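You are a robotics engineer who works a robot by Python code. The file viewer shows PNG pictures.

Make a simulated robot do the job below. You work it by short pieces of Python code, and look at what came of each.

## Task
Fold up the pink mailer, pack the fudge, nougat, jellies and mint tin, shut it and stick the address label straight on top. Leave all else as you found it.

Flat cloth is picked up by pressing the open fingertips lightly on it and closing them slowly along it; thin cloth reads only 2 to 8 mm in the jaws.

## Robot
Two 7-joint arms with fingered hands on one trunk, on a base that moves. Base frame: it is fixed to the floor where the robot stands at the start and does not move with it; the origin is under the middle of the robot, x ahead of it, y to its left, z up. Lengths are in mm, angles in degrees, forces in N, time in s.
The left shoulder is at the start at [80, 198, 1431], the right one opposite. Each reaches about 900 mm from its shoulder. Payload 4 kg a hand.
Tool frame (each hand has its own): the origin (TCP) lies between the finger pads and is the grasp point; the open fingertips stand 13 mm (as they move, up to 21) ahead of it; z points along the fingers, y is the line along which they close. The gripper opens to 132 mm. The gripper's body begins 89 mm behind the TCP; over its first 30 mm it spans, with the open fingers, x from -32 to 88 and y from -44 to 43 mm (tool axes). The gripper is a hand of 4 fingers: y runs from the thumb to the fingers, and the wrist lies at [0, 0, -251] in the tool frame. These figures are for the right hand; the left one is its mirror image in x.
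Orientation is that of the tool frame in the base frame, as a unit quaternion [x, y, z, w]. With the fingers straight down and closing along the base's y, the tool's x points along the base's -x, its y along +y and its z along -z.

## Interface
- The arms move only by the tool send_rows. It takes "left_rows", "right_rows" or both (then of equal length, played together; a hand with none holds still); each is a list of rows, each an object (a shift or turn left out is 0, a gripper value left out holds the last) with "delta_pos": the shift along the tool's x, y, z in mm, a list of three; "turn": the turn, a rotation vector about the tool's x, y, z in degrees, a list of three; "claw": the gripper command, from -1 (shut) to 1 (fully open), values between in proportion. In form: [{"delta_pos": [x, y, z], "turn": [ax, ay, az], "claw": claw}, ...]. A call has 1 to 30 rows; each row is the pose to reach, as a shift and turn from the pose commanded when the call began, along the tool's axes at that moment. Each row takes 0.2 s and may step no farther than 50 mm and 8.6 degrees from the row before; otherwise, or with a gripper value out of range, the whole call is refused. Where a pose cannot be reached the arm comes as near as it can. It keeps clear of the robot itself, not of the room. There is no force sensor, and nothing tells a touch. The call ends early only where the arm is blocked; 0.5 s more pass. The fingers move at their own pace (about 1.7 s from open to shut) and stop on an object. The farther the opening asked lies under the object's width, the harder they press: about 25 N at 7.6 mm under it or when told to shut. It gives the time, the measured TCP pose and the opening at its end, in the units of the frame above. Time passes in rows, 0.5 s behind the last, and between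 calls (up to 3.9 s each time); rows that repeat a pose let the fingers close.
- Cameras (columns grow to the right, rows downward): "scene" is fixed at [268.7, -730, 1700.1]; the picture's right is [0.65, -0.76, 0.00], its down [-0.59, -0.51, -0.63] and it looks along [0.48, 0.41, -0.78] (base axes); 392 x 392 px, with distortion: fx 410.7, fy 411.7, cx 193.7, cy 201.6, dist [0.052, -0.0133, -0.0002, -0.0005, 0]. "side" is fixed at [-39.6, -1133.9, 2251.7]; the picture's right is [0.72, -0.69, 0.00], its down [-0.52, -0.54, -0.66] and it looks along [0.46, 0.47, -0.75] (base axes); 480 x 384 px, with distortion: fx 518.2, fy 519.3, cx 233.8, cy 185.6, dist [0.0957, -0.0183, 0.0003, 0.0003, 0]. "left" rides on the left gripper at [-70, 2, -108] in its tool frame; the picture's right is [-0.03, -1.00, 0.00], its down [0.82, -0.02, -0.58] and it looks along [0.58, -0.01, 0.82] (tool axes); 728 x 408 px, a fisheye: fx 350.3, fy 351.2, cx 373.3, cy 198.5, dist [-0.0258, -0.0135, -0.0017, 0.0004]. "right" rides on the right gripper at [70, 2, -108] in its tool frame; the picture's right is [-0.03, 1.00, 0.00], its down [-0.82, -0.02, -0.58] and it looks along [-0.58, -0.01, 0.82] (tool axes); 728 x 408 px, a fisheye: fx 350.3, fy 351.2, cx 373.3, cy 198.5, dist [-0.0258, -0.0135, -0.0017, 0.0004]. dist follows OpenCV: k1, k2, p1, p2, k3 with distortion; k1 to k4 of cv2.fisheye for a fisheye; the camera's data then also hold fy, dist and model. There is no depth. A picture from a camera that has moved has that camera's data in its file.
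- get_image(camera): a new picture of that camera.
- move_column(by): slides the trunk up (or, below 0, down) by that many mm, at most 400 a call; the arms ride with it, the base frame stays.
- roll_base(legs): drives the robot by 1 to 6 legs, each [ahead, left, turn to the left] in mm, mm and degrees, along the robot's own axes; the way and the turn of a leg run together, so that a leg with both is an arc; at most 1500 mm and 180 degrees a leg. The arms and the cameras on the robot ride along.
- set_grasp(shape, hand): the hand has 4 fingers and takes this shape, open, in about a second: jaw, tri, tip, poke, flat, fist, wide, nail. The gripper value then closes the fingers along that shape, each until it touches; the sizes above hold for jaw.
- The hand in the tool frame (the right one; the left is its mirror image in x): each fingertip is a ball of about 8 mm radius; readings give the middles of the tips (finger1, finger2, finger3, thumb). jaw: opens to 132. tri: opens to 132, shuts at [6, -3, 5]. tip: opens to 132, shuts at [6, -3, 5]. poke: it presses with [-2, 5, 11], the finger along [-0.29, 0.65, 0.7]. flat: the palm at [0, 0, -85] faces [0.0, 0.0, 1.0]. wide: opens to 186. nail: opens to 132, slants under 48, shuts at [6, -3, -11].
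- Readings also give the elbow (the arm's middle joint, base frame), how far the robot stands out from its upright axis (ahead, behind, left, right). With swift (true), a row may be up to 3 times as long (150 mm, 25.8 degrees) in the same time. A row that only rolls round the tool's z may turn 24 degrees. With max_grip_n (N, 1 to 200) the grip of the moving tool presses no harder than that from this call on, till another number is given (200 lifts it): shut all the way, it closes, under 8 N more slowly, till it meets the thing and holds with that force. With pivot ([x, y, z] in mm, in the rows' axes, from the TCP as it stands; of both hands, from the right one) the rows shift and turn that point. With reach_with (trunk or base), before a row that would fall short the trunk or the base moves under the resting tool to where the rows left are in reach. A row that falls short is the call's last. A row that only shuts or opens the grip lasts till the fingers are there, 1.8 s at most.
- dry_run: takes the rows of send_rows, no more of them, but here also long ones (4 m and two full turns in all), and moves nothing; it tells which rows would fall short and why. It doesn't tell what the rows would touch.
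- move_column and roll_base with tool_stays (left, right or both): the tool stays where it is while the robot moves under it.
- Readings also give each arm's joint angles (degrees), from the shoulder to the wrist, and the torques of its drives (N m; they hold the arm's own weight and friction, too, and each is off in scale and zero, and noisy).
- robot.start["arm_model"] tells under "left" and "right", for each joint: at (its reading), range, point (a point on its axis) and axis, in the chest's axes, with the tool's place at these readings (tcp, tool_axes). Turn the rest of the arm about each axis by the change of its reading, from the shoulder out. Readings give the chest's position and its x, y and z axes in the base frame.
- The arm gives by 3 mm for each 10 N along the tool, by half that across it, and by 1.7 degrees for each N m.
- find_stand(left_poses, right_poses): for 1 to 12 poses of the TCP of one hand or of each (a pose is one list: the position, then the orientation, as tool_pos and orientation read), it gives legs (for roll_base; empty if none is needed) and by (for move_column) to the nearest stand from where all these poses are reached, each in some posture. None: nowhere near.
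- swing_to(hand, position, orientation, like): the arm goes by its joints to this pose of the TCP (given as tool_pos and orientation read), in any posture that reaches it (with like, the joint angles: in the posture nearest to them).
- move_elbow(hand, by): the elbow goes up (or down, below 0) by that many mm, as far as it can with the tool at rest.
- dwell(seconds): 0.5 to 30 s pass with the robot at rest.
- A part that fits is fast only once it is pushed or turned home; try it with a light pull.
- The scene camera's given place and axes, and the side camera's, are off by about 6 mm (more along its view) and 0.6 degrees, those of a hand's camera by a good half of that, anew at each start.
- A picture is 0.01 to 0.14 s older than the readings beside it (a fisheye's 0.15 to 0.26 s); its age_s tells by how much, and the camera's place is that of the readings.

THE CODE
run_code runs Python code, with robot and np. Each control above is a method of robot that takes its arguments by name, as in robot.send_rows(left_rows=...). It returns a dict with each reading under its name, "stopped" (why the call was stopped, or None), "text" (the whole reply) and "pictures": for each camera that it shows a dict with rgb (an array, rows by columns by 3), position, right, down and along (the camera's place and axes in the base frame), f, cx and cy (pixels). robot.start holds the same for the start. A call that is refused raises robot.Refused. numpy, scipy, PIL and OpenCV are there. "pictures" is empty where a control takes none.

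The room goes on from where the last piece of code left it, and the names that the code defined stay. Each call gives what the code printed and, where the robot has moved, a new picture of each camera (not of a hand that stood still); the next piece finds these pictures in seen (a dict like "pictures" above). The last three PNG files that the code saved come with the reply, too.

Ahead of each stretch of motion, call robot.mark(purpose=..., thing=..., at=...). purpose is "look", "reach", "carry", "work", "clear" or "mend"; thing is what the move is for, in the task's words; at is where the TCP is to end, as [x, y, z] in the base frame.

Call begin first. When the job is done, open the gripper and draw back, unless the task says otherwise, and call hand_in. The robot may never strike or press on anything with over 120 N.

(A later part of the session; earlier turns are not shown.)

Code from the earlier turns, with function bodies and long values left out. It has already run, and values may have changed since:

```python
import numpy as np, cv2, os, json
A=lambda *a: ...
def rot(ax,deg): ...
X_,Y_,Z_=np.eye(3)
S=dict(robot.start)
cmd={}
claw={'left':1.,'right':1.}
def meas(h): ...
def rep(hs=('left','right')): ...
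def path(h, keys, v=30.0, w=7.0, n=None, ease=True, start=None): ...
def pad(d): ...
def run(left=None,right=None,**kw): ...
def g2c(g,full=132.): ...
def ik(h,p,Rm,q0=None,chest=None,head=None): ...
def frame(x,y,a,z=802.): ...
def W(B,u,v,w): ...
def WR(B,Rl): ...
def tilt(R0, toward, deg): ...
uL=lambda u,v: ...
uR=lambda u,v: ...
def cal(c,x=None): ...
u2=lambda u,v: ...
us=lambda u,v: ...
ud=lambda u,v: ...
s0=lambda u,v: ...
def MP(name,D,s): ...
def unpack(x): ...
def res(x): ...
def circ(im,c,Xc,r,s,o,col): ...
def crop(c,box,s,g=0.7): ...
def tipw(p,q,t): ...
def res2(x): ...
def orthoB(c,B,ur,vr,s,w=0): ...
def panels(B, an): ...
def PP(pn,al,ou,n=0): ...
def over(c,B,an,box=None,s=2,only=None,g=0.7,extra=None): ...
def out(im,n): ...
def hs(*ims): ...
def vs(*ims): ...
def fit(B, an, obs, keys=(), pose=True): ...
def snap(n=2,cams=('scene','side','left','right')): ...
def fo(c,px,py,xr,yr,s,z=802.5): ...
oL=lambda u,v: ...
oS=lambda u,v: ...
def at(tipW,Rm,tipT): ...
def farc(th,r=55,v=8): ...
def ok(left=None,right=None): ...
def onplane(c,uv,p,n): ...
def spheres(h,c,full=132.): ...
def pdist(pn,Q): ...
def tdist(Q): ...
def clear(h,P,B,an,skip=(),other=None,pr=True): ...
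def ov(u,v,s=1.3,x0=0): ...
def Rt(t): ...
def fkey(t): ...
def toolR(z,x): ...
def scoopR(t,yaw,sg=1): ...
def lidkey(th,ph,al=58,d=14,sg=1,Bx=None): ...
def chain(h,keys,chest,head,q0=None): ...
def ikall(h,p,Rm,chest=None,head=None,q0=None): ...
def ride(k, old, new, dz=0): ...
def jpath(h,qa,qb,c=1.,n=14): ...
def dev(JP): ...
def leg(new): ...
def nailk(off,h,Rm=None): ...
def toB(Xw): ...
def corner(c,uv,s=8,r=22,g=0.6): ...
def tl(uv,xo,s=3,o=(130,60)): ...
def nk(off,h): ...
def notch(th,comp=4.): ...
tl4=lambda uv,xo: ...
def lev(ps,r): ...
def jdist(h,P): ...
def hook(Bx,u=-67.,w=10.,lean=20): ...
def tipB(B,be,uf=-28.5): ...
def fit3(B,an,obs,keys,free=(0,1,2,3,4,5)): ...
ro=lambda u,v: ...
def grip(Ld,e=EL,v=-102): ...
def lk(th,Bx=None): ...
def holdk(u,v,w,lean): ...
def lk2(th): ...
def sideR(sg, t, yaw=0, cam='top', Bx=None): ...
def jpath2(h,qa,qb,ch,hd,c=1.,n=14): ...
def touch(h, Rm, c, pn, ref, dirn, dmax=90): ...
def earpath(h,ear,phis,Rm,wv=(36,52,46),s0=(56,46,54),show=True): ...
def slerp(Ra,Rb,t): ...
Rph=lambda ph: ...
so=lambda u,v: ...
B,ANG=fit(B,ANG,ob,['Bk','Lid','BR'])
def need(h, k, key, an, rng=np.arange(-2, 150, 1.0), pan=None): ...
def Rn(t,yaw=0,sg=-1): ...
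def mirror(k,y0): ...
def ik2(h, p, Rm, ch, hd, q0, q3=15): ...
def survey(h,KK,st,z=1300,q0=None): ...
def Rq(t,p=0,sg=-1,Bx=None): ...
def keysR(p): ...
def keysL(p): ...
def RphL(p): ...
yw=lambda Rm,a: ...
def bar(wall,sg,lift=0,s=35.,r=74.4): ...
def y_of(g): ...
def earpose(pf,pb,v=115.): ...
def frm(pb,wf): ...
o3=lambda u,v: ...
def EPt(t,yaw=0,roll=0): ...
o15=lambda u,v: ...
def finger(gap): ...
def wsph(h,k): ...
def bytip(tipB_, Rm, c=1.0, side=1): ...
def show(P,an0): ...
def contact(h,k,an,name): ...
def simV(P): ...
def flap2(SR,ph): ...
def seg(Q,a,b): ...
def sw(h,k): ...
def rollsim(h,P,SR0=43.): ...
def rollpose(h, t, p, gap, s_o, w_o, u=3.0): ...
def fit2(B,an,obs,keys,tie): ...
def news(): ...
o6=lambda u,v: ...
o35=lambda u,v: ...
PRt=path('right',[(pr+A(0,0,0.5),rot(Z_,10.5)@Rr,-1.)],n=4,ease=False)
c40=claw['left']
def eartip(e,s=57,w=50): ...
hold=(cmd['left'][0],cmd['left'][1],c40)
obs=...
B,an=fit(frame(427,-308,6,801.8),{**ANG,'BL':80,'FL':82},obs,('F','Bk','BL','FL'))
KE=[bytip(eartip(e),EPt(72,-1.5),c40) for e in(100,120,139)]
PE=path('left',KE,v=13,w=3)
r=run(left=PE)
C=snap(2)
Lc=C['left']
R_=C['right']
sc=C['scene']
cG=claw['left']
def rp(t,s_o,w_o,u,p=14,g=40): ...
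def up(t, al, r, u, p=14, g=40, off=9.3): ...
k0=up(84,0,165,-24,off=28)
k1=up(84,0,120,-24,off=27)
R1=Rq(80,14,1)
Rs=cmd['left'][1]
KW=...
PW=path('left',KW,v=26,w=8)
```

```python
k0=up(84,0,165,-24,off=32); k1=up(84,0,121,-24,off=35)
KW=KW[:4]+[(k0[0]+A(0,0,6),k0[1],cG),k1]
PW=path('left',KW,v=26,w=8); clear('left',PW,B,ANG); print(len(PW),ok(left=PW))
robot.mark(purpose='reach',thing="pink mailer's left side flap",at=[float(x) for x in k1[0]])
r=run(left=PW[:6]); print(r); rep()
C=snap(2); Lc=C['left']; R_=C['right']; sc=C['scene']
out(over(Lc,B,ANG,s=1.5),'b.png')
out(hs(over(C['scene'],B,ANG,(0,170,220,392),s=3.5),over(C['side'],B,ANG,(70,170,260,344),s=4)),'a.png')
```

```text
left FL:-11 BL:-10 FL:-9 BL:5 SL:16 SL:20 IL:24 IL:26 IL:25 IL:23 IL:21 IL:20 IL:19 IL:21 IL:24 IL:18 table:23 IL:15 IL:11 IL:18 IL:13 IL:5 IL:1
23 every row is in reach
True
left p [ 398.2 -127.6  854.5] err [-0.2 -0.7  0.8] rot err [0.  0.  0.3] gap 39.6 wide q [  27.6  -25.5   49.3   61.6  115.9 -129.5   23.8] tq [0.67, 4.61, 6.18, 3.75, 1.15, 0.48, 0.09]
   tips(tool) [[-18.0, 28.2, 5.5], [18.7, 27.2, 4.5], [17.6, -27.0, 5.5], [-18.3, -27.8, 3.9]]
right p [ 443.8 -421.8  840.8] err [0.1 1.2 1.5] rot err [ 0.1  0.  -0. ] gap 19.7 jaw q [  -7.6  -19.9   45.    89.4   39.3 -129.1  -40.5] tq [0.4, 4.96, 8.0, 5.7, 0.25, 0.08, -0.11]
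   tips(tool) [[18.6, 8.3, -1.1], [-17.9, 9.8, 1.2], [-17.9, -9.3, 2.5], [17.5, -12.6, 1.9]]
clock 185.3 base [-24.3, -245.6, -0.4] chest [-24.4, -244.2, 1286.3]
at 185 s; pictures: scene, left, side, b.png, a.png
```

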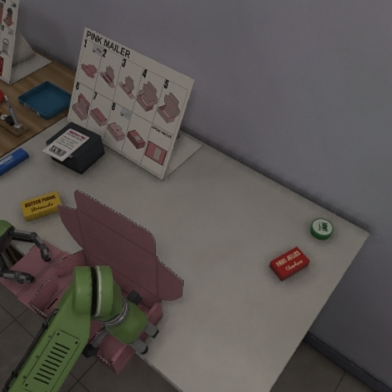

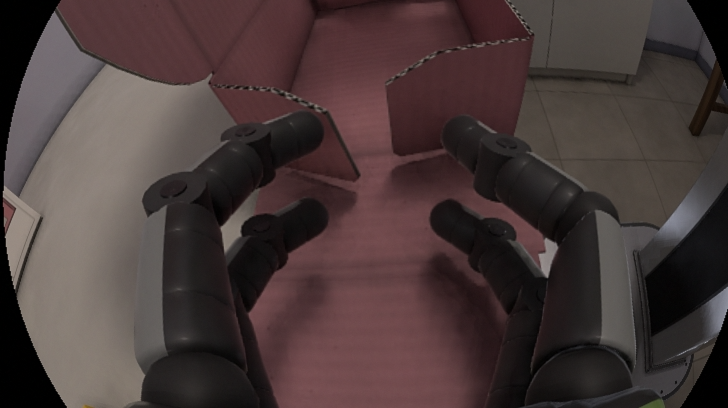

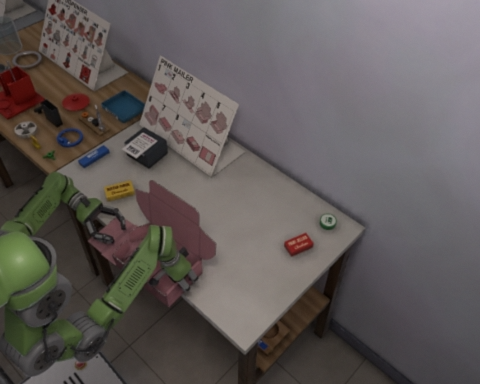

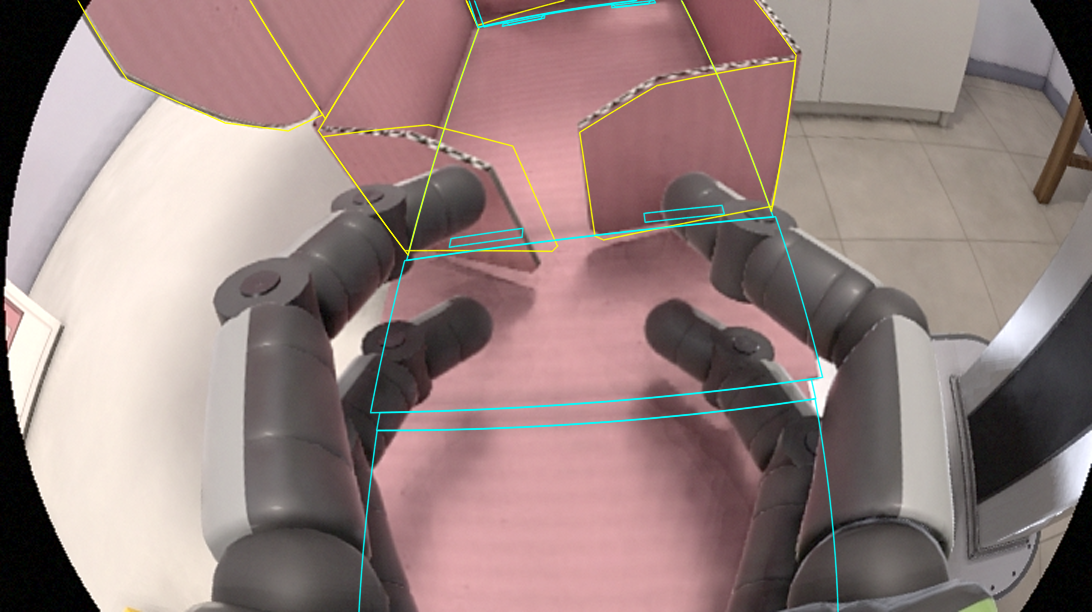

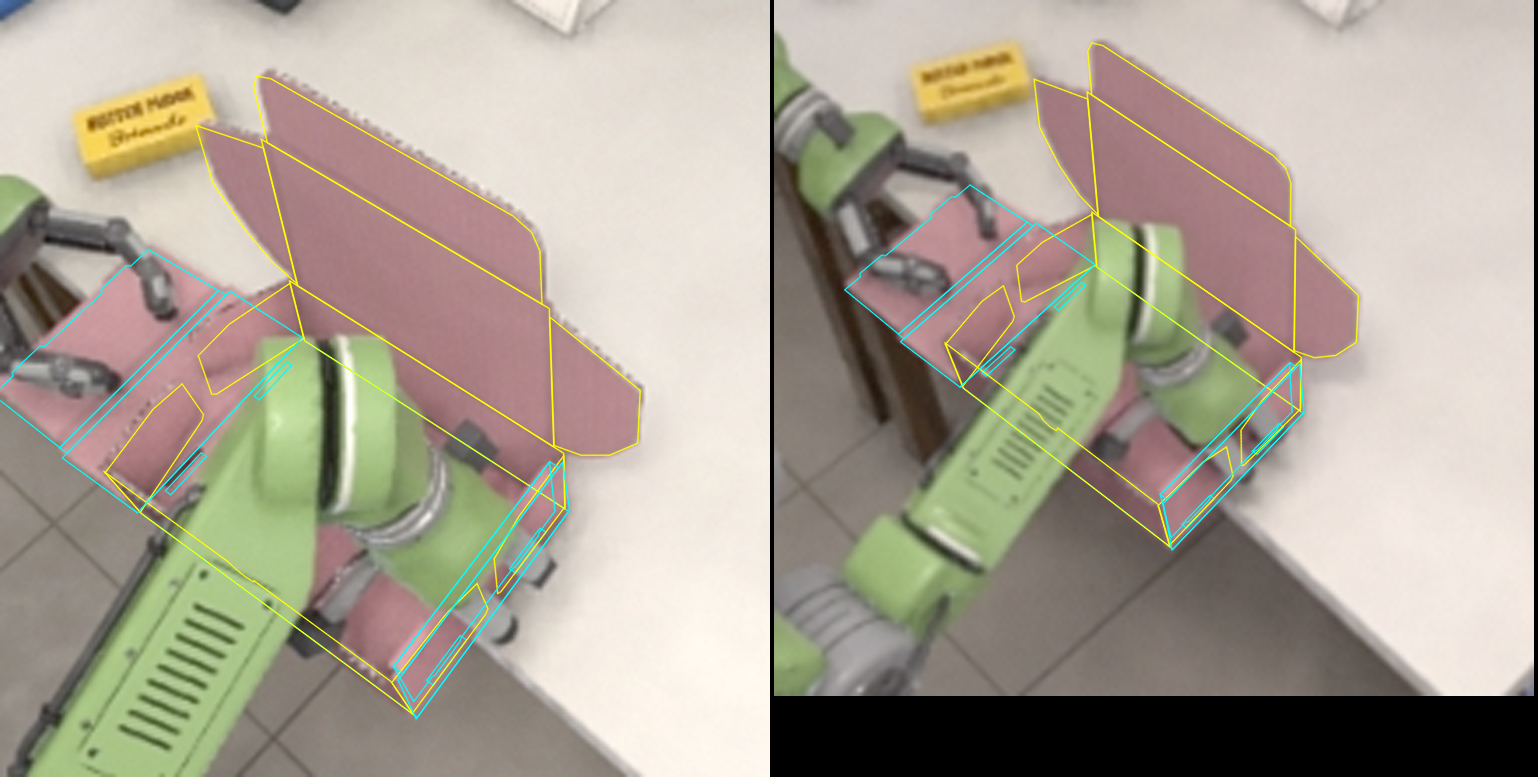

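```python
obs=[(Lc,o15(581,125),'FL',53,72),(Lc,o15(655,78),'FL',65,47),(Lc,o15(800,52),'F',115,70.5),(Lc,o15(315,122),'Bk',115,71.5),(Lc,o15(540,264),'BL',6,72),(Lc,o15(492,165),'BL',53,72),(Lc,o15(415,133),'BL',65,47),(Lc,o15(594,235),'FL',6,72),(Lc,o15(822,375),'SL',-77.5,71),
(sc,o35(416,718),'SR',-77.5,0),(sc,o35(567,510),'SR',77.5,0),(sc,o35(200,123),'DL',121,61.5),(sc,o35(642,388),'DR',121,61.5),(sc,o35(150,249),'IL',71,69)]
B,an=fit(B,{**ANG,'BL':66},obs,('F','Bk','BL','FL')); ANG.update(an)
c52=g2c(54); pr,Rr=cmd['right']; RP=Rq(10,10)
KP=[(pr+A(0,0,3),Rr,-0.5),(W(B,5,-105,88),Rq(0,14),c52),(W(B,5,-40,100),Rq(4,14),c52),(W(B,5,90,100),Rq(10,12),c52),(W(B,5,123,88),RP,c52),(W(B,5,124,46),RP,c52)]
PP1=[(pr,Rr,g2c(30))]*2+path('right',KP[1:],v=30,start=(pr,Rr,g2c(30)))
PW2=PW[6:-2]
clear('right',PP1,B,ANG,other=PW2); print(len(PP1),len(PW2),ok(left=PW2,right=PP1))
survey('right',[(str(i),k[0],k[1]) for i,k in enumerate(PP1[1::3]+PP1[-1:])],(-24,-244,-0.4),1286,np.array(S['right_joint angles'],float))
k=PP1[-1]; f=finger(54)[0]; print([np.round(toB(k[0]+k[1]@A(x,y*f[0],f[1]))) for x in(18,-18) for y in(1,-1)])
pn=panels(B,ANG); print([np.round(toB(PP(pn[e],*q))) for e in('BL','FL') for q in((53,72),(40,72),(65,47))])
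```

```text
fit [ 424.3 -311.6    6.8] {'F': 85.8, 'Bk': 84.0, 'BL': 67.3, 'FL': 80.0} res [0.3 3.2 1.7 4.5 3.1 0.7 2.  3.1 1.6 0.7 1.2 0.6 0.8 0.2]
right SR:6 SR:6 SR:8 SR:11 SR:12 TR:5 IR:29 Lid:55 Lid:54 FL:42 FL:27 BL:27 BL:15 BL:7 BL:7
15 15 every row is in reach
   r 0 [  -8   -4   15  108   46 -139  -35] 
   r 1 [  -4   -1   15  116   70 -158  -24] 
   r 2 [ -16    0   17  115   76 -162   -6] 
   r 3 [ -28    5   15  111   72 -156    1] 
   r 4 [ -33    5   15  102   57 -138   -9] 
   r 5 [ -33    4   15  101   55 -135  -11] 
[array([-12., 160.,  44.]), array([-12.,  91.,  32.]), array([ 24., 159.,  50.]), array([24., 90., 38.])]
[array([ 16., 143.,  60.]), array([ 15., 143.,  47.]), array([ 40., 133.,  69.]), array([-10., 128.,  58.]), array([ -9., 128.,  45.]), array([-35., 123.,  68.])]
at 185 s; pictures: scene, side
```

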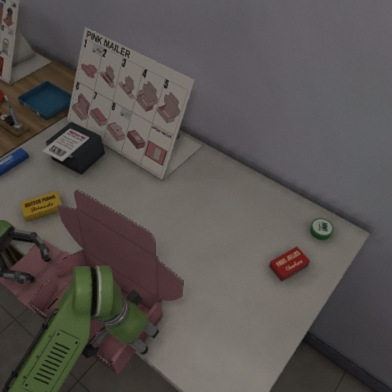

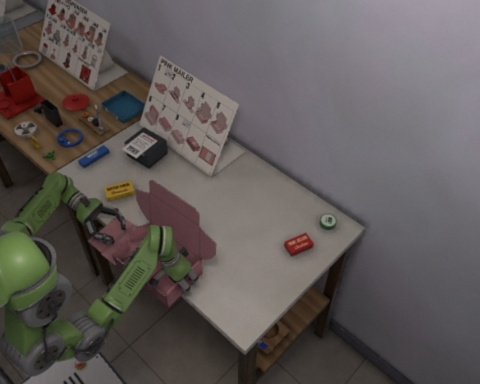

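```python
robot.mark(purpose='reach',thing="pink mailer's left ears",at=[float(x) for x in W(B,3,124,43)])
r=run(right=[(pr,Rr,c52)],max_grip_n=14); rep(('right',))
PP1=path('right',[(W(B,5,-110,88),Rq(-2,14),c52),(W(B,4,-60,100),Rq(0,18),c52)],v=25)
r=run(left=PW2[:len(PP1)],right=PP1); print(r); rep(); nL=len(PP1)
C=snap(2); Lc=C['left']; R_=C['right']; sc=C['scene']
out(over(R_,B,ANG,s=1.5),'b.png')
out(hs(over(C['scene'],B,ANG,(0,170,220,392),s=3.5),over(C['side'],B,ANG,(70,170,260,344),s=4)),'a.png')
out(crop(R_,(100,0,420,300),3.3),'c.png')
```

```text
right p [ 444.2 -423.8  838.6] err [ 0.5 -0.8 -0.7] rot err [-0.   0.2 -0.1] gap 53.2 jaw q [  -7.5  -20.    44.8   89.3   39.2 -129.   -40.7] tq [0.76, 6.91, 9.62, 7.13, 0.03, 0.11, -0.1]
   tips(tool) [[18.7, 33.6, 4.5], [-17.7, 34.1, 6.0], [-18.1, -34.3, 5.2], [17.4, -34.5, 4.8]]
clock 186.9 base [-24.3, -245.6, -0.4] chest [-23.6, -244.3, 1286.3]
True
left p [382.9 -69.9 864.7] err [1.1 0.5 0.1] rot err [ 0.2 -0.3  0.1] gap 39.6 wide q [  40.5  -26.9   45.3   68.1  123.7 -136.9   -8.3] tq [1.1, 4.46, 5.92, 3.4, 1.04, 0.56, 0.17]
   tips(tool) [[-18.0, 28.2, 5.5], [18.7, 27.2, 4.5], [17.6, -27.0, 5.5], [-18.3, -27.8, 3.9]]
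right p [ 436.7 -371.9  900.3] err [ 1.3 -1.2 -1.5] rot err [-0.  0.  0.] gap 53.4 jaw q [ -11.8  -26.5   53.7   95.9   47.3 -132.9  -37. ] tq [1.25, 5.59, 9.54, 7.18, 0.12, 0.29, -0.14]
   tips(tool) [[18.7, 33.6, 4.5], [-18.9, 35.0, 5.2], [-18.1, -34.3, 5.2], [17.4, -34.5, 4.8]]
clock 188.4 base [-24.3, -245.5, -0.4] chest [-24.0, -243.9, 1286.3]
at 188 s; pictures: scene, right, left, side, b.png, a.png, c.png
```

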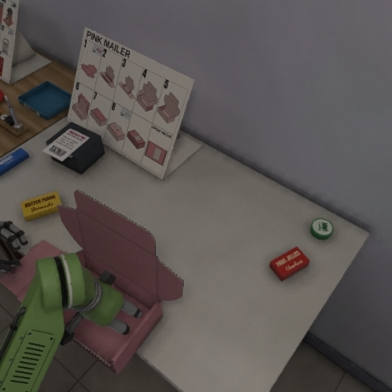

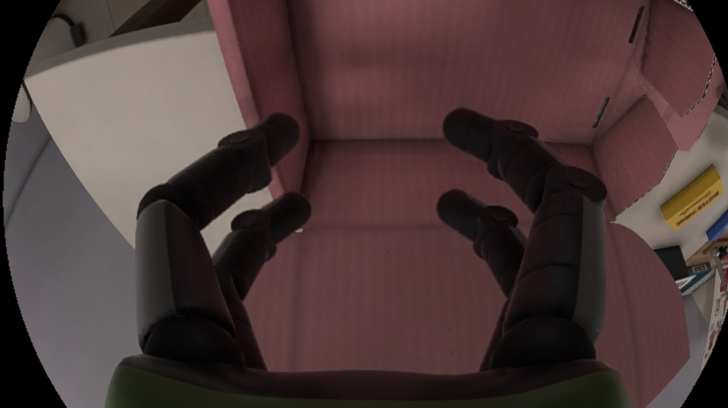

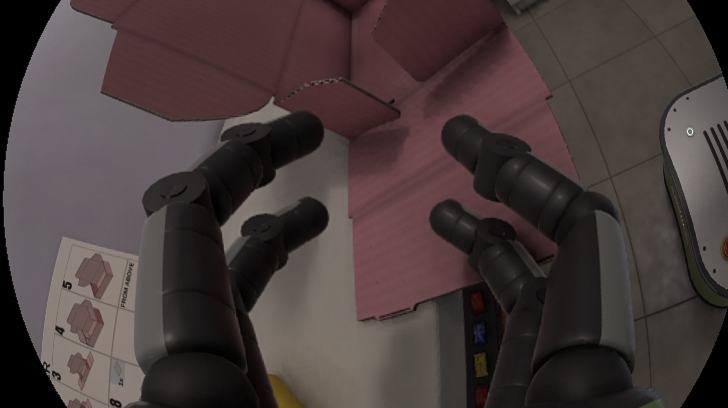

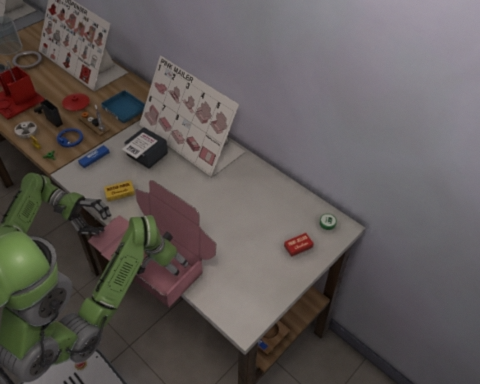

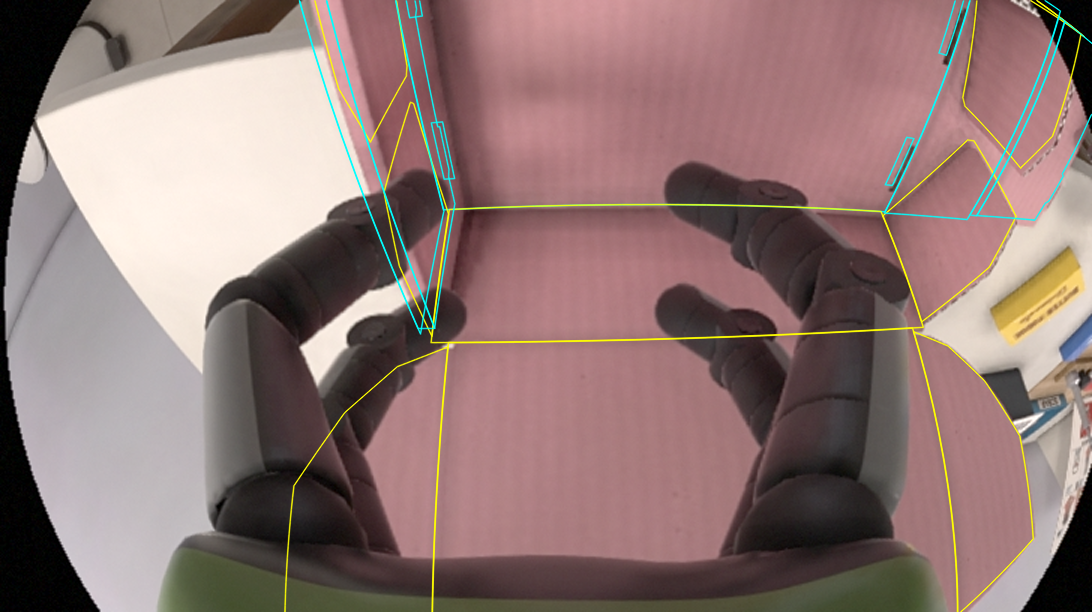

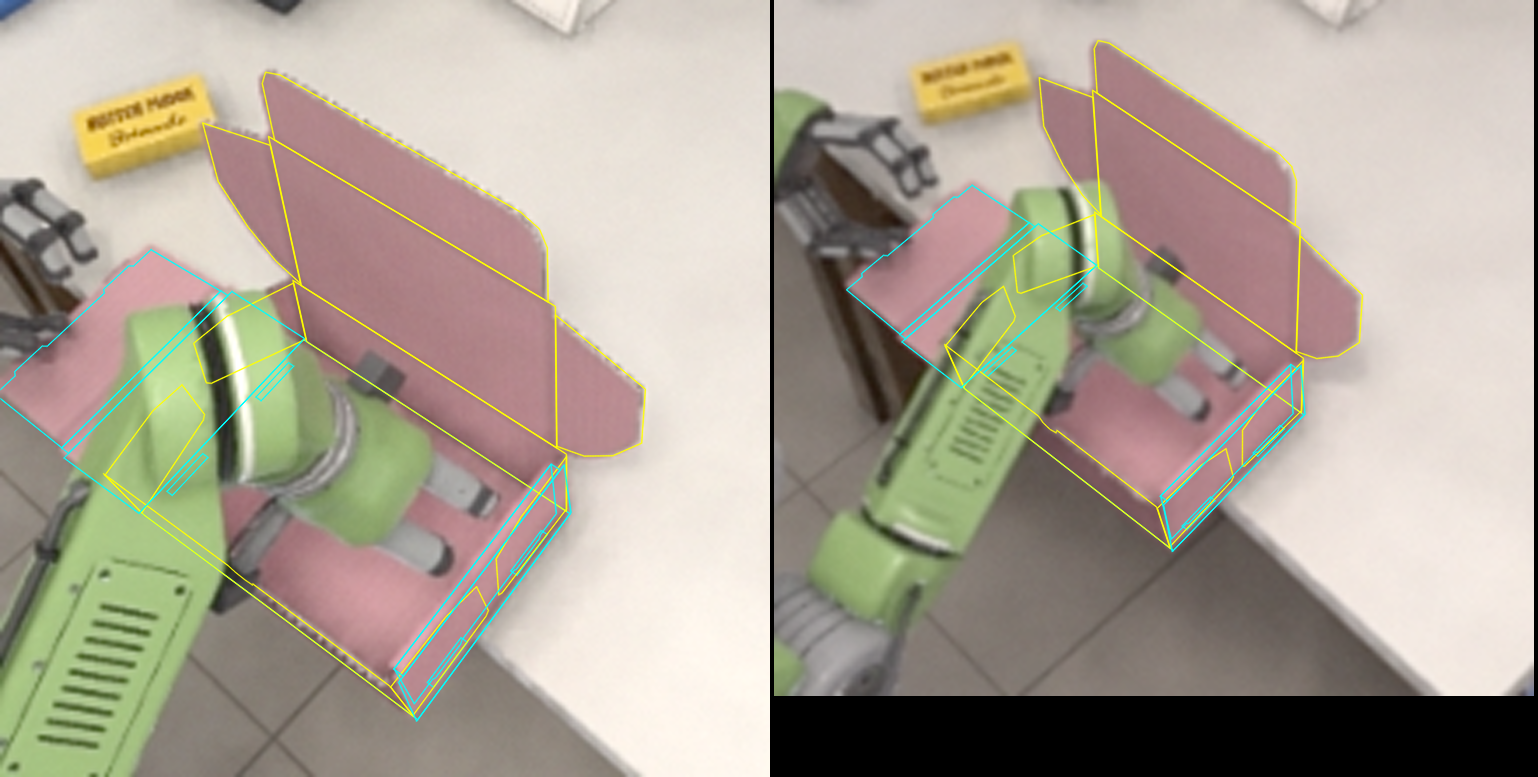

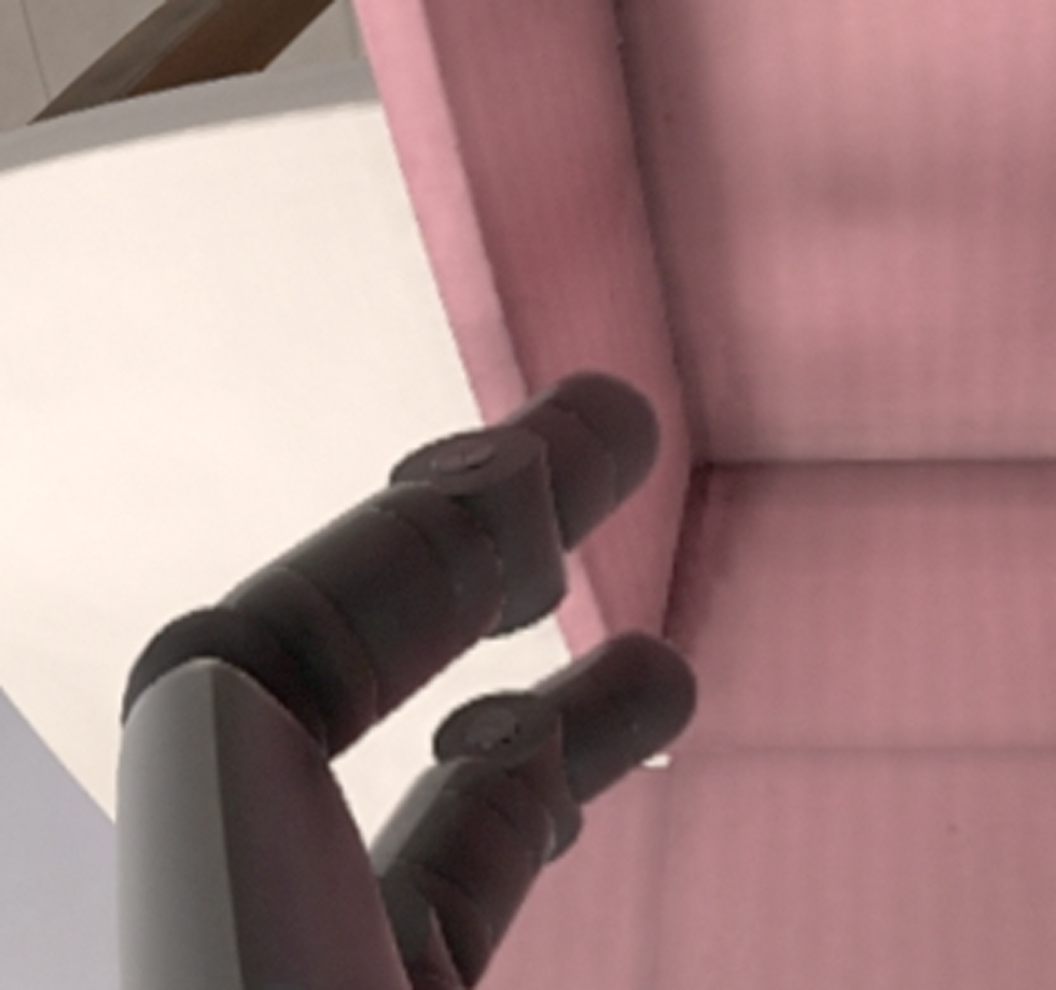

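```python
RP=Rq(10,10)
PP2=path('right',[(W(B,3,30,101),Rq(5,17),c52),(W(B,3,105,99),Rq(10,13),c52),(W(B,3,127,84),RP,c52),(W(B,3,127,43),RP,c52)],v=26)
clear('right',PP2,B,ANG,other=PW2[nL:]); print(len(PP2),len(PW2[nL:]),ok(left=PW2[nL:],right=PP2))
r=run(left=PW2[nL:],right=PP2); print(r)
C=snap(1,('right','left')); R_=C['right']
out(over(R_,B,ANG,s=1.5),'b.png'); out(over(C['left'],B,ANG,s=1.3),'a.png'); rep()
```

```text
right IR:19 IR:34 Lid:57 Lid:57 FL:48 FL:30 FL:26 BL:27 BL:14 BL:9 BL:9
11 10 every row is in reach
True
left p [368.  -49.8 741.1] err [0.2 0.2 1.4] rot err [-0.   0.1  0.2] gap 39.6 wide q [  46.4    2.1   13.4   40.5  121.6 -136.1  -78.5] tq [1.11, 6.97, 4.28, 2.25, 0.96, 0.15, 0.09]
   tips(tool) [[-18.0, 28.2, 5.5], [18.7, 27.2, 4.5], [17.6, -27.0, 5.5], [-18.3, -27.8, 3.9]]
right p [ 411.1 -185.6  842.8] err [-1.1 -0.4 -2. ] rot err [-0.1  0.2 -0.1] gap 53.4 jaw q [ -33.3  -13.2   46.8   79.    47.4 -123.3  -18.6] tq [0.8, 8.59, 10.53, 7.07, 0.27, 0.22, -0.08]
   tips(tool) [[18.7, 33.6, 4.5], [-18.9, 35.0, 5.2], [-18.1, -34.3, 5.2], [17.4, -34.5, 4.8]]
clock 191.6 base [-24.3, -245.6, -0.4] chest [-23.4, -243.5, 1288.6]
at 192 s; pictures: scene, right, left, side, b.png, a.png
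```

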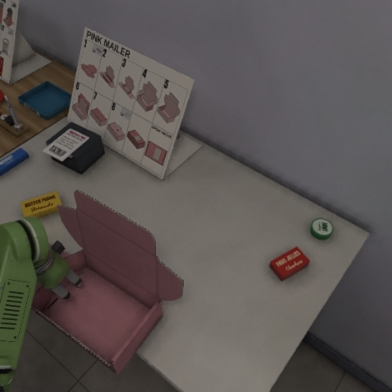

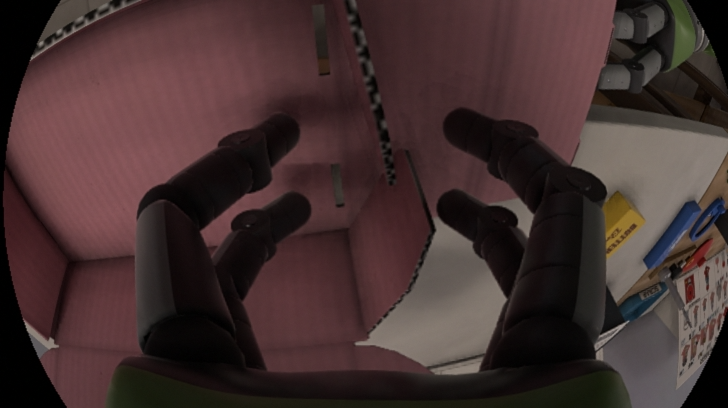

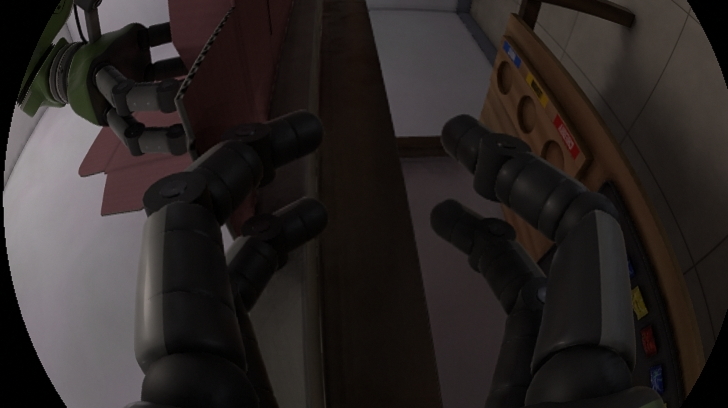

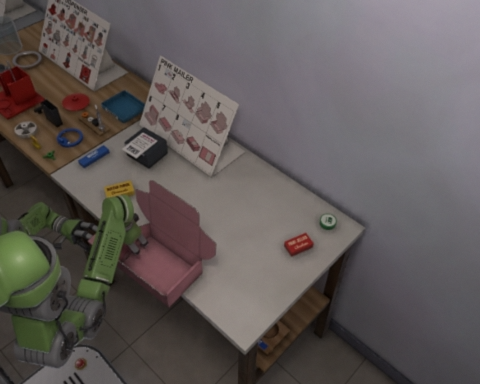

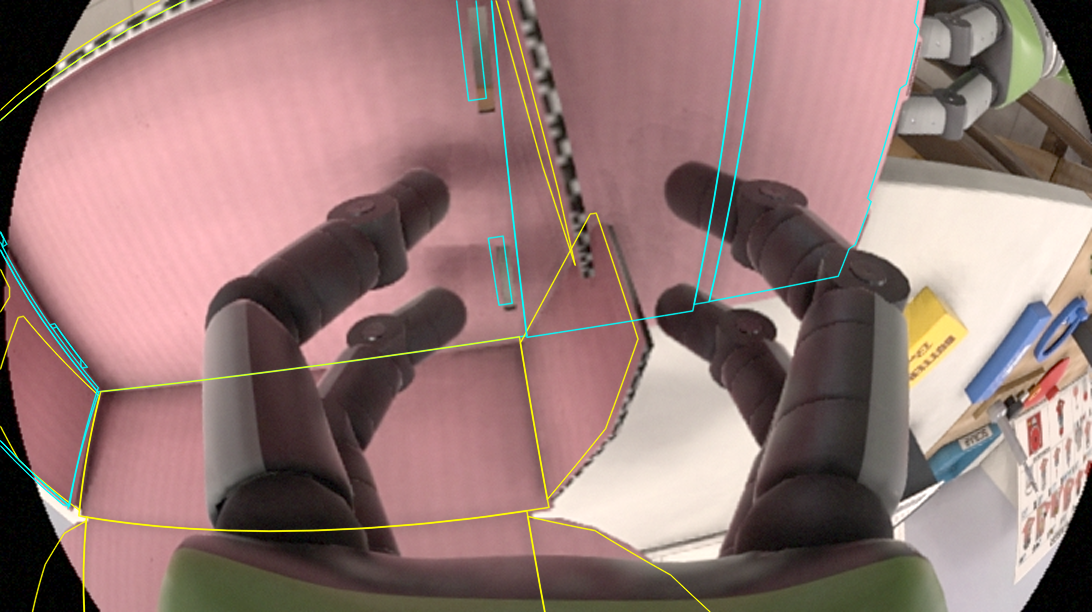

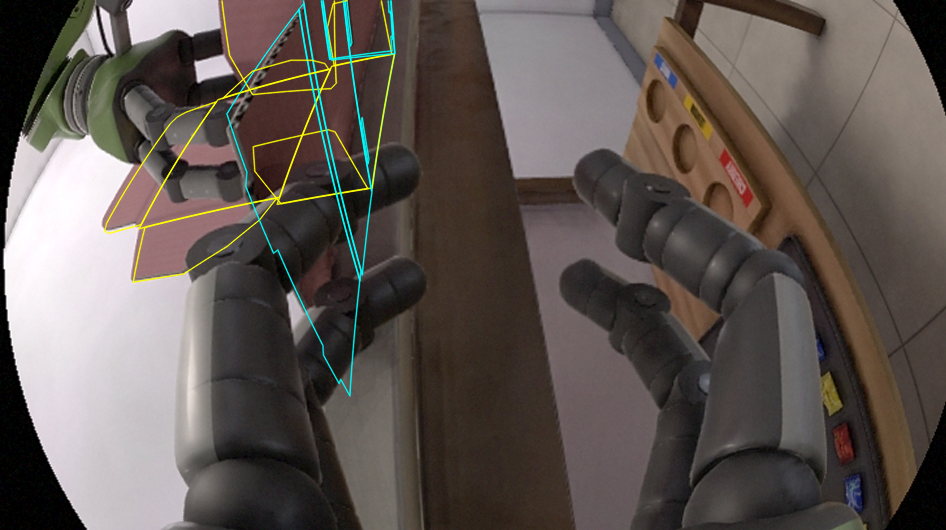

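```python
robot.mark(purpose='work',thing="pink mailer's left ears",at=[float(x) for x in W(B,4,117,43)])
r=run(right=[(W(B,4,123,43),RP,-1.),(W(B,4,118,43),RP,-1.),(W(B,4,117,43),RP,-1.),(W(B,4,117,43),RP,-1.)],max_grip_n=10); rep(('right',))
ANG.update(BL=90,FL=90)
KF=[up(84,0,122,-24,off=35),up(84,3,121,-24,off=26),up(84,14,121,-24,off=17),up(81,27,120,-22,off=11),up(75,41,119,-16),up(69,54,118,-8)]
PF=path('left',KF,v=14,w=4)
hR=[(meas('right')[0],cmd['right'][1],-0.95)]
for k in PF:
    nd=need('left',k,'SL',ANG,np.arange(-2,80,1.),('SL','TL','IL')); a=nd[0] if nd else 0
    print(np.round(toB(k[0])),nd,clear('left',[k],B,ANG,skip=('SL','TL','IL'),other=hR,pr=False),clear('right',hR,B,{**ANG,'SL':a},skip=('BL','FL'),pr=False))
print(ok(left=PF))
C=snap(1,('right',)); out(over(C['right'],B,ANG,s=1.5),'b.png')
```

```text
right p [ 413.6 -196.1  844.3] err [-0.7 -1.1 -0.5] rot err [-0.1  0.2 -0.1] gap 28.1 jaw q [ -31.9  -13.8   47.1   79.5   48.  -123.8  -19.6] tq [0.54, 8.47, 10.46, 7.31, 0.17, 0.22, -0.05]
   tips(tool) [[18.1, 21.3, 5.8], [-18.0, 21.3, 5.0], [-17.5, -22.1, 4.9], [17.6, -21.0, 5.3]]
clock 192.9 base [-24.3, -245.6, -0.4] chest [-23.4, -243.6, 1288.6]
[-25. 262. -63.] None ['table:18'] ['base:25']
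[-24. 251. -64.] None ['table:16'] ['base:25']
[-24. 243. -64.] (np.float64(-2.0), 'IL', -51, 77) ['table:15'] ['base:25']
[-24. 244. -51.] (np.float64(3.0), 'IL', -51, 77) ['table:15'] ['base:25']
[-24. 246. -38.] (np.float64(7.0), 'IL', -50, 75) ['table:15'] ['base:25']
[-24. 250. -25.] (np.float64(11.0), 'IL', -49, 76) ['table:16'] ['base:25']
[-24. 251. -12.] (np.float64(15.0), 'IL', -48, 74) ['table:17'] ['SL:25']
[-23. 249.   1.] (np.float64(20.0), 'IL', -47, 74) ['table:16'] ['SL:23']
[-22. 245.  14.] (np.float64(26.0), 'IL', -46, 73) ['table:14'] ['SL:21']
[-21. 240.  26.] (np.float64(31.0), 'IL', -44, 73) ['table:12'] ['SL:18']
[-18. 234.  38.] (np.float64(37.0), 'IL', -34, 40) ['table:14'] ['SL:16']
[-15. 228.  49.] (np.float64(43.0), 'IL', -31, 40) ['table:20'] ['SL:12']
[-11. 220.  58.] (np.float64(49.0), 'IL', -28, 39) ['table:28'] ['SL:9']
[ -9. 215.  64.] (np.float64(53.0), 'IL', -25, 39) ['table:33'] ['SL:7']
[ -8. 214.  66.] (np.float64(54.0), 'IL', -24, 39) ['hand:33'] ['SL:6']
every row is in reach
at 194 s; pictures: scene, right, side, b.png
```

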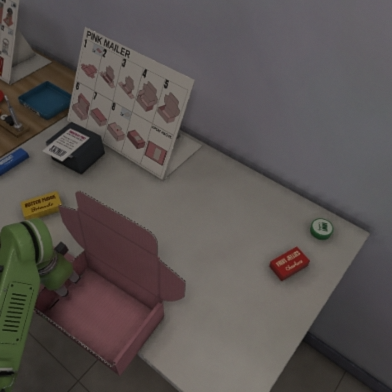

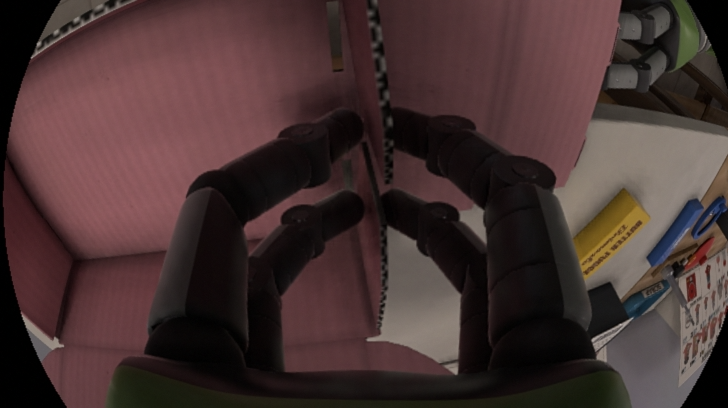

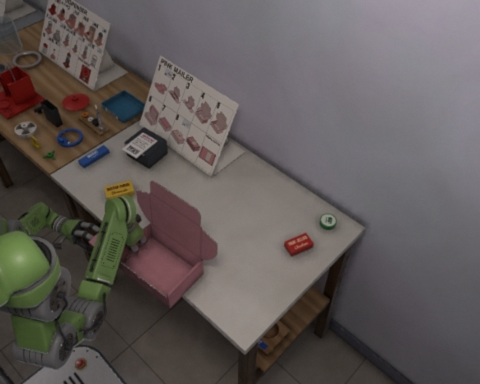

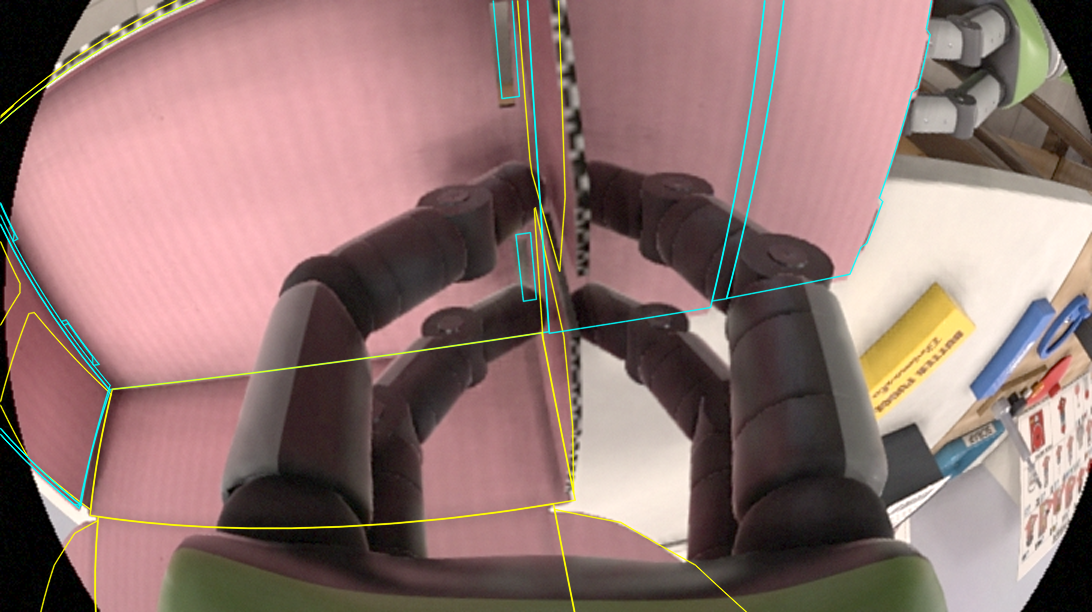

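```python
robot.mark(purpose='work',thing="pink mailer's left side flap",at=[float(x) for x in PF[-1][0]])
r=run(left=PF); print(r); rep()
ANG.update(SL=50,TL=5,IL=5)
C=snap(2); Lc=C['left']; R_=C['right']; sc=C['scene']
out(over(R_,B,ANG,s=1.5),'b.png'); out(over(Lc,B,ANG,s=1.3),'c.png')
out(hs(over(C['scene'],B,ANG,(0,170,220,392),s=3.5),over(C['side'],B,ANG,(70,170,260,344),s=4)),'a.png')
```

```text
True
left p [ 392.  -101.2  868.8] err [ 1.1 -0.6  1.1] rot err [-0.1 -0.2  0. ] gap 40.3 wide q [  33.8  -28.    39.6   80.3  115.  -127.1  -52.6] tq [1.18, 4.49, 5.18, 3.64, 1.36, 0.59, 0.16]
   tips(tool) [[-17.9, 28.1, 4.9], [18.7, 27.2, 4.5], [17.6, -27.0, 5.5], [-18.3, -27.8, 3.9]]
right p [ 413.6 -196.6  844.5] err [-0.7 -1.6 -0.3] rot err [-0.1  0.2 -0.1] gap 0.1 jaw q [ -31.9  -13.8   47.2   79.4   48.  -123.9  -19.6] tq [0.37, 8.01, 10.17, 7.15, 0.43, 0.33, -0.03]
   tips(tool) [[18.5, 7.8, 4.9], [-18.7, 6.5, 4.9], [-17.7, -7.8, 4.8], [18.6, -5.8, 5.0]]
clock 197.3 base [-24.3, -245.6, -0.4] chest [-24.9, -245.1, 1288.7]
at 197 s; pictures: scene, left, side, b.png, c.png, a.png
```

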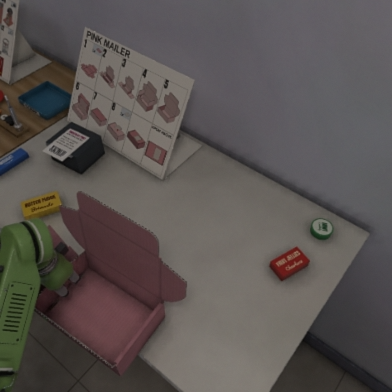

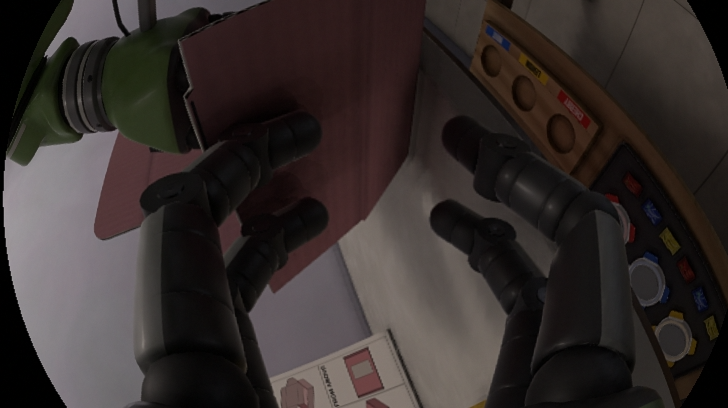

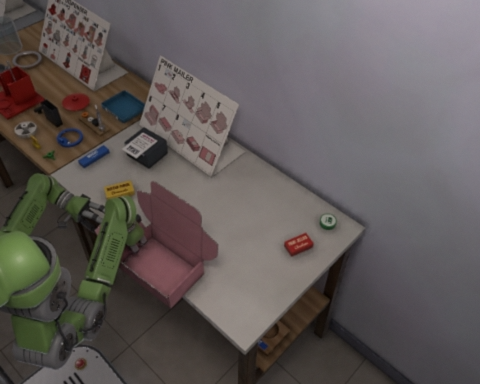

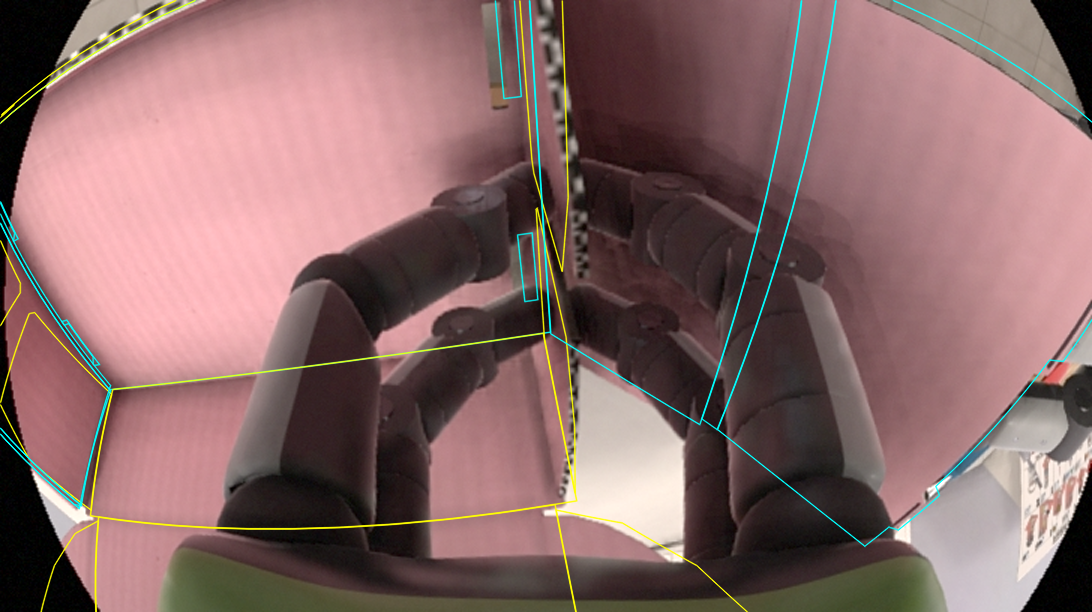

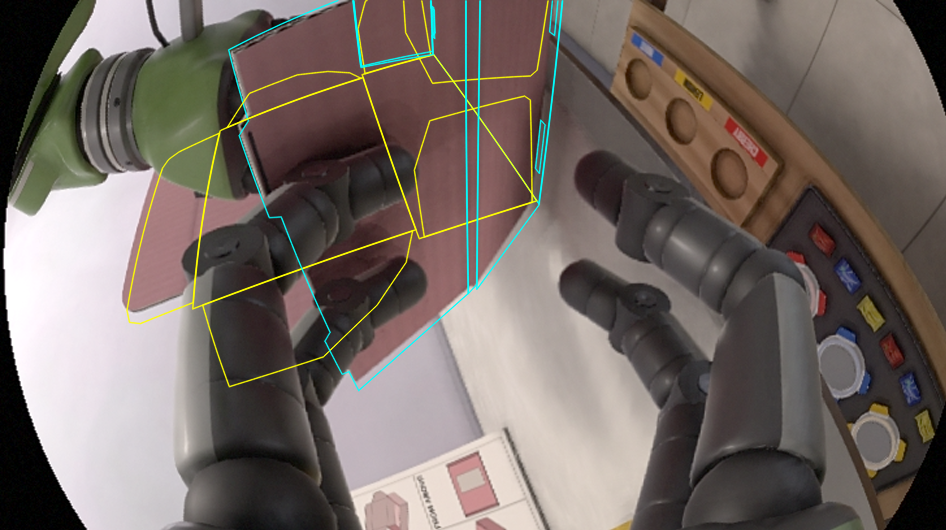

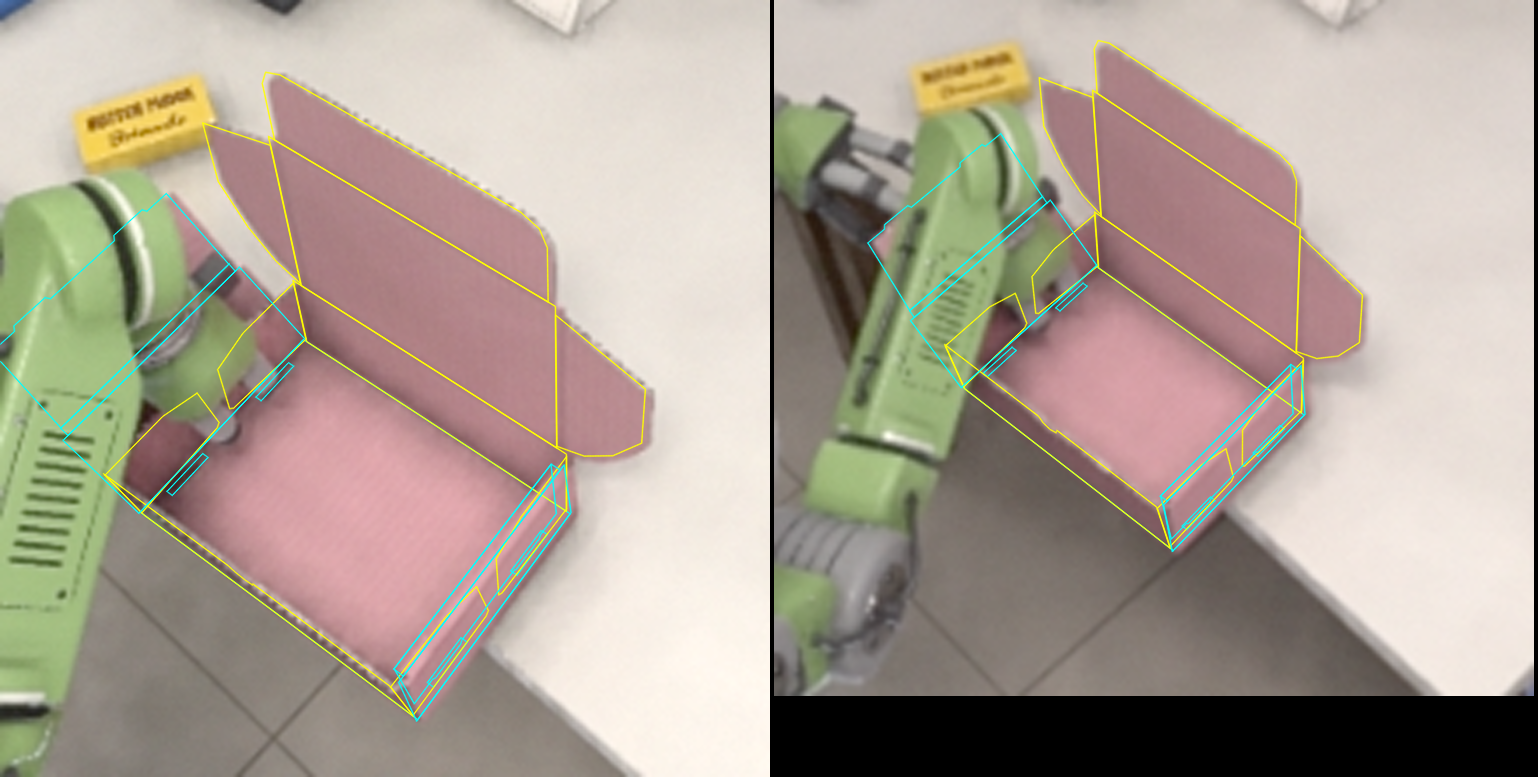

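```python
B=frame(425.2,-314.5,6.6,801.8)
c20=g2c(20)
P0=[(W(B,4,116,43),RP,c20),(W(B,4,113,44),RP,c20),(W(B,4,111,48),RP,c20)]
P1=path('right',[(W(B,5,104,80),Rq(9,11),c20),(W(B,9,50,78),Rq(5,8),-1),(W(B,14,-30,50),Rq(0,2),-1),(W(B,14,-40,22),Rq(0,0),-1)],v=28,start=P0[-1])+[(W(B,14,-40,14),Rq(0,0),-1.),(W(B,14,-40,7),Rq(0,0),-1.)]
hL=[(meas('left')[0],cmd['left'][1],claw['left'])]
clear('right',P0+P1,B,ANG,other=hL); print(ok(right=P0+P1))
robot.mark(purpose='reach',thing="pink mailer's floor panel",at=[float(x) for x in P1[-1][0]])
r=run(right=P0+P1,max_grip_n=25); print(r); rep()
ANG.update(BL=85,FL=85)
C=snap(2); Lc=C['left']; R_=C['right']; sc=C['scene']
out(over(R_,B,ANG,s=1.5),'b.png'); out(over(Lc,B,ANG,s=1.3),'c.png')
out(hs(over(C['scene'],B,ANG,(0,170,220,392),s=3.5),over(C['side'],B,ANG,(70,170,260,344),s=4)),'a.png')
```

```text
right SL:3 BL:6 BL:4 BL:3 FL:7 FL:15 Lid:46 Lid:39 Lid:31 Lid:24 base:17 base:9 base:1 base:-6
every row is in reach
True
left p [386.5 -99.9 870.1] err [-4.4  0.7  2.4] rot err [-0.1 -0.1  0.1] gap 39.7 wide q [  33.6  -28.    39.6   80.4  114.4 -126.8  -52.5] tq [0.96, 4.73, 5.42, 3.58, 1.07, 0.64, 0.12]
   tips(tool) [[-18.6, 28.2, 5.0], [18.7, 27.2, 4.5], [17.6, -27.0, 5.5], [-18.3, -27.8, 3.9]]
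right p [ 447.1 -347.7  836.9] err [ 3.4  4.9 28.1] rot err [ 0.6 -2.3  0.4] gap 14.9 jaw q [ -13.1  -11.7   50.3   71.5   52.9 -138.1  -31.3] tq [5.5, -11.72, -11.46, -9.53, -2.44, -2.07, -0.2]
   tips(tool) [[18.2, 7.9, 0.6], [-17.8, 7.7, -0.1], [-17.6, -5.3, -1.7], [16.8, -4.3, -1.6]]
clock 200.5 base [-24.3, -245.4, -0.4] chest [-31.2, -241.9, 1288.4]
at 201 s; pictures: scene, right, left, side, b.png, c.png, a.png
```

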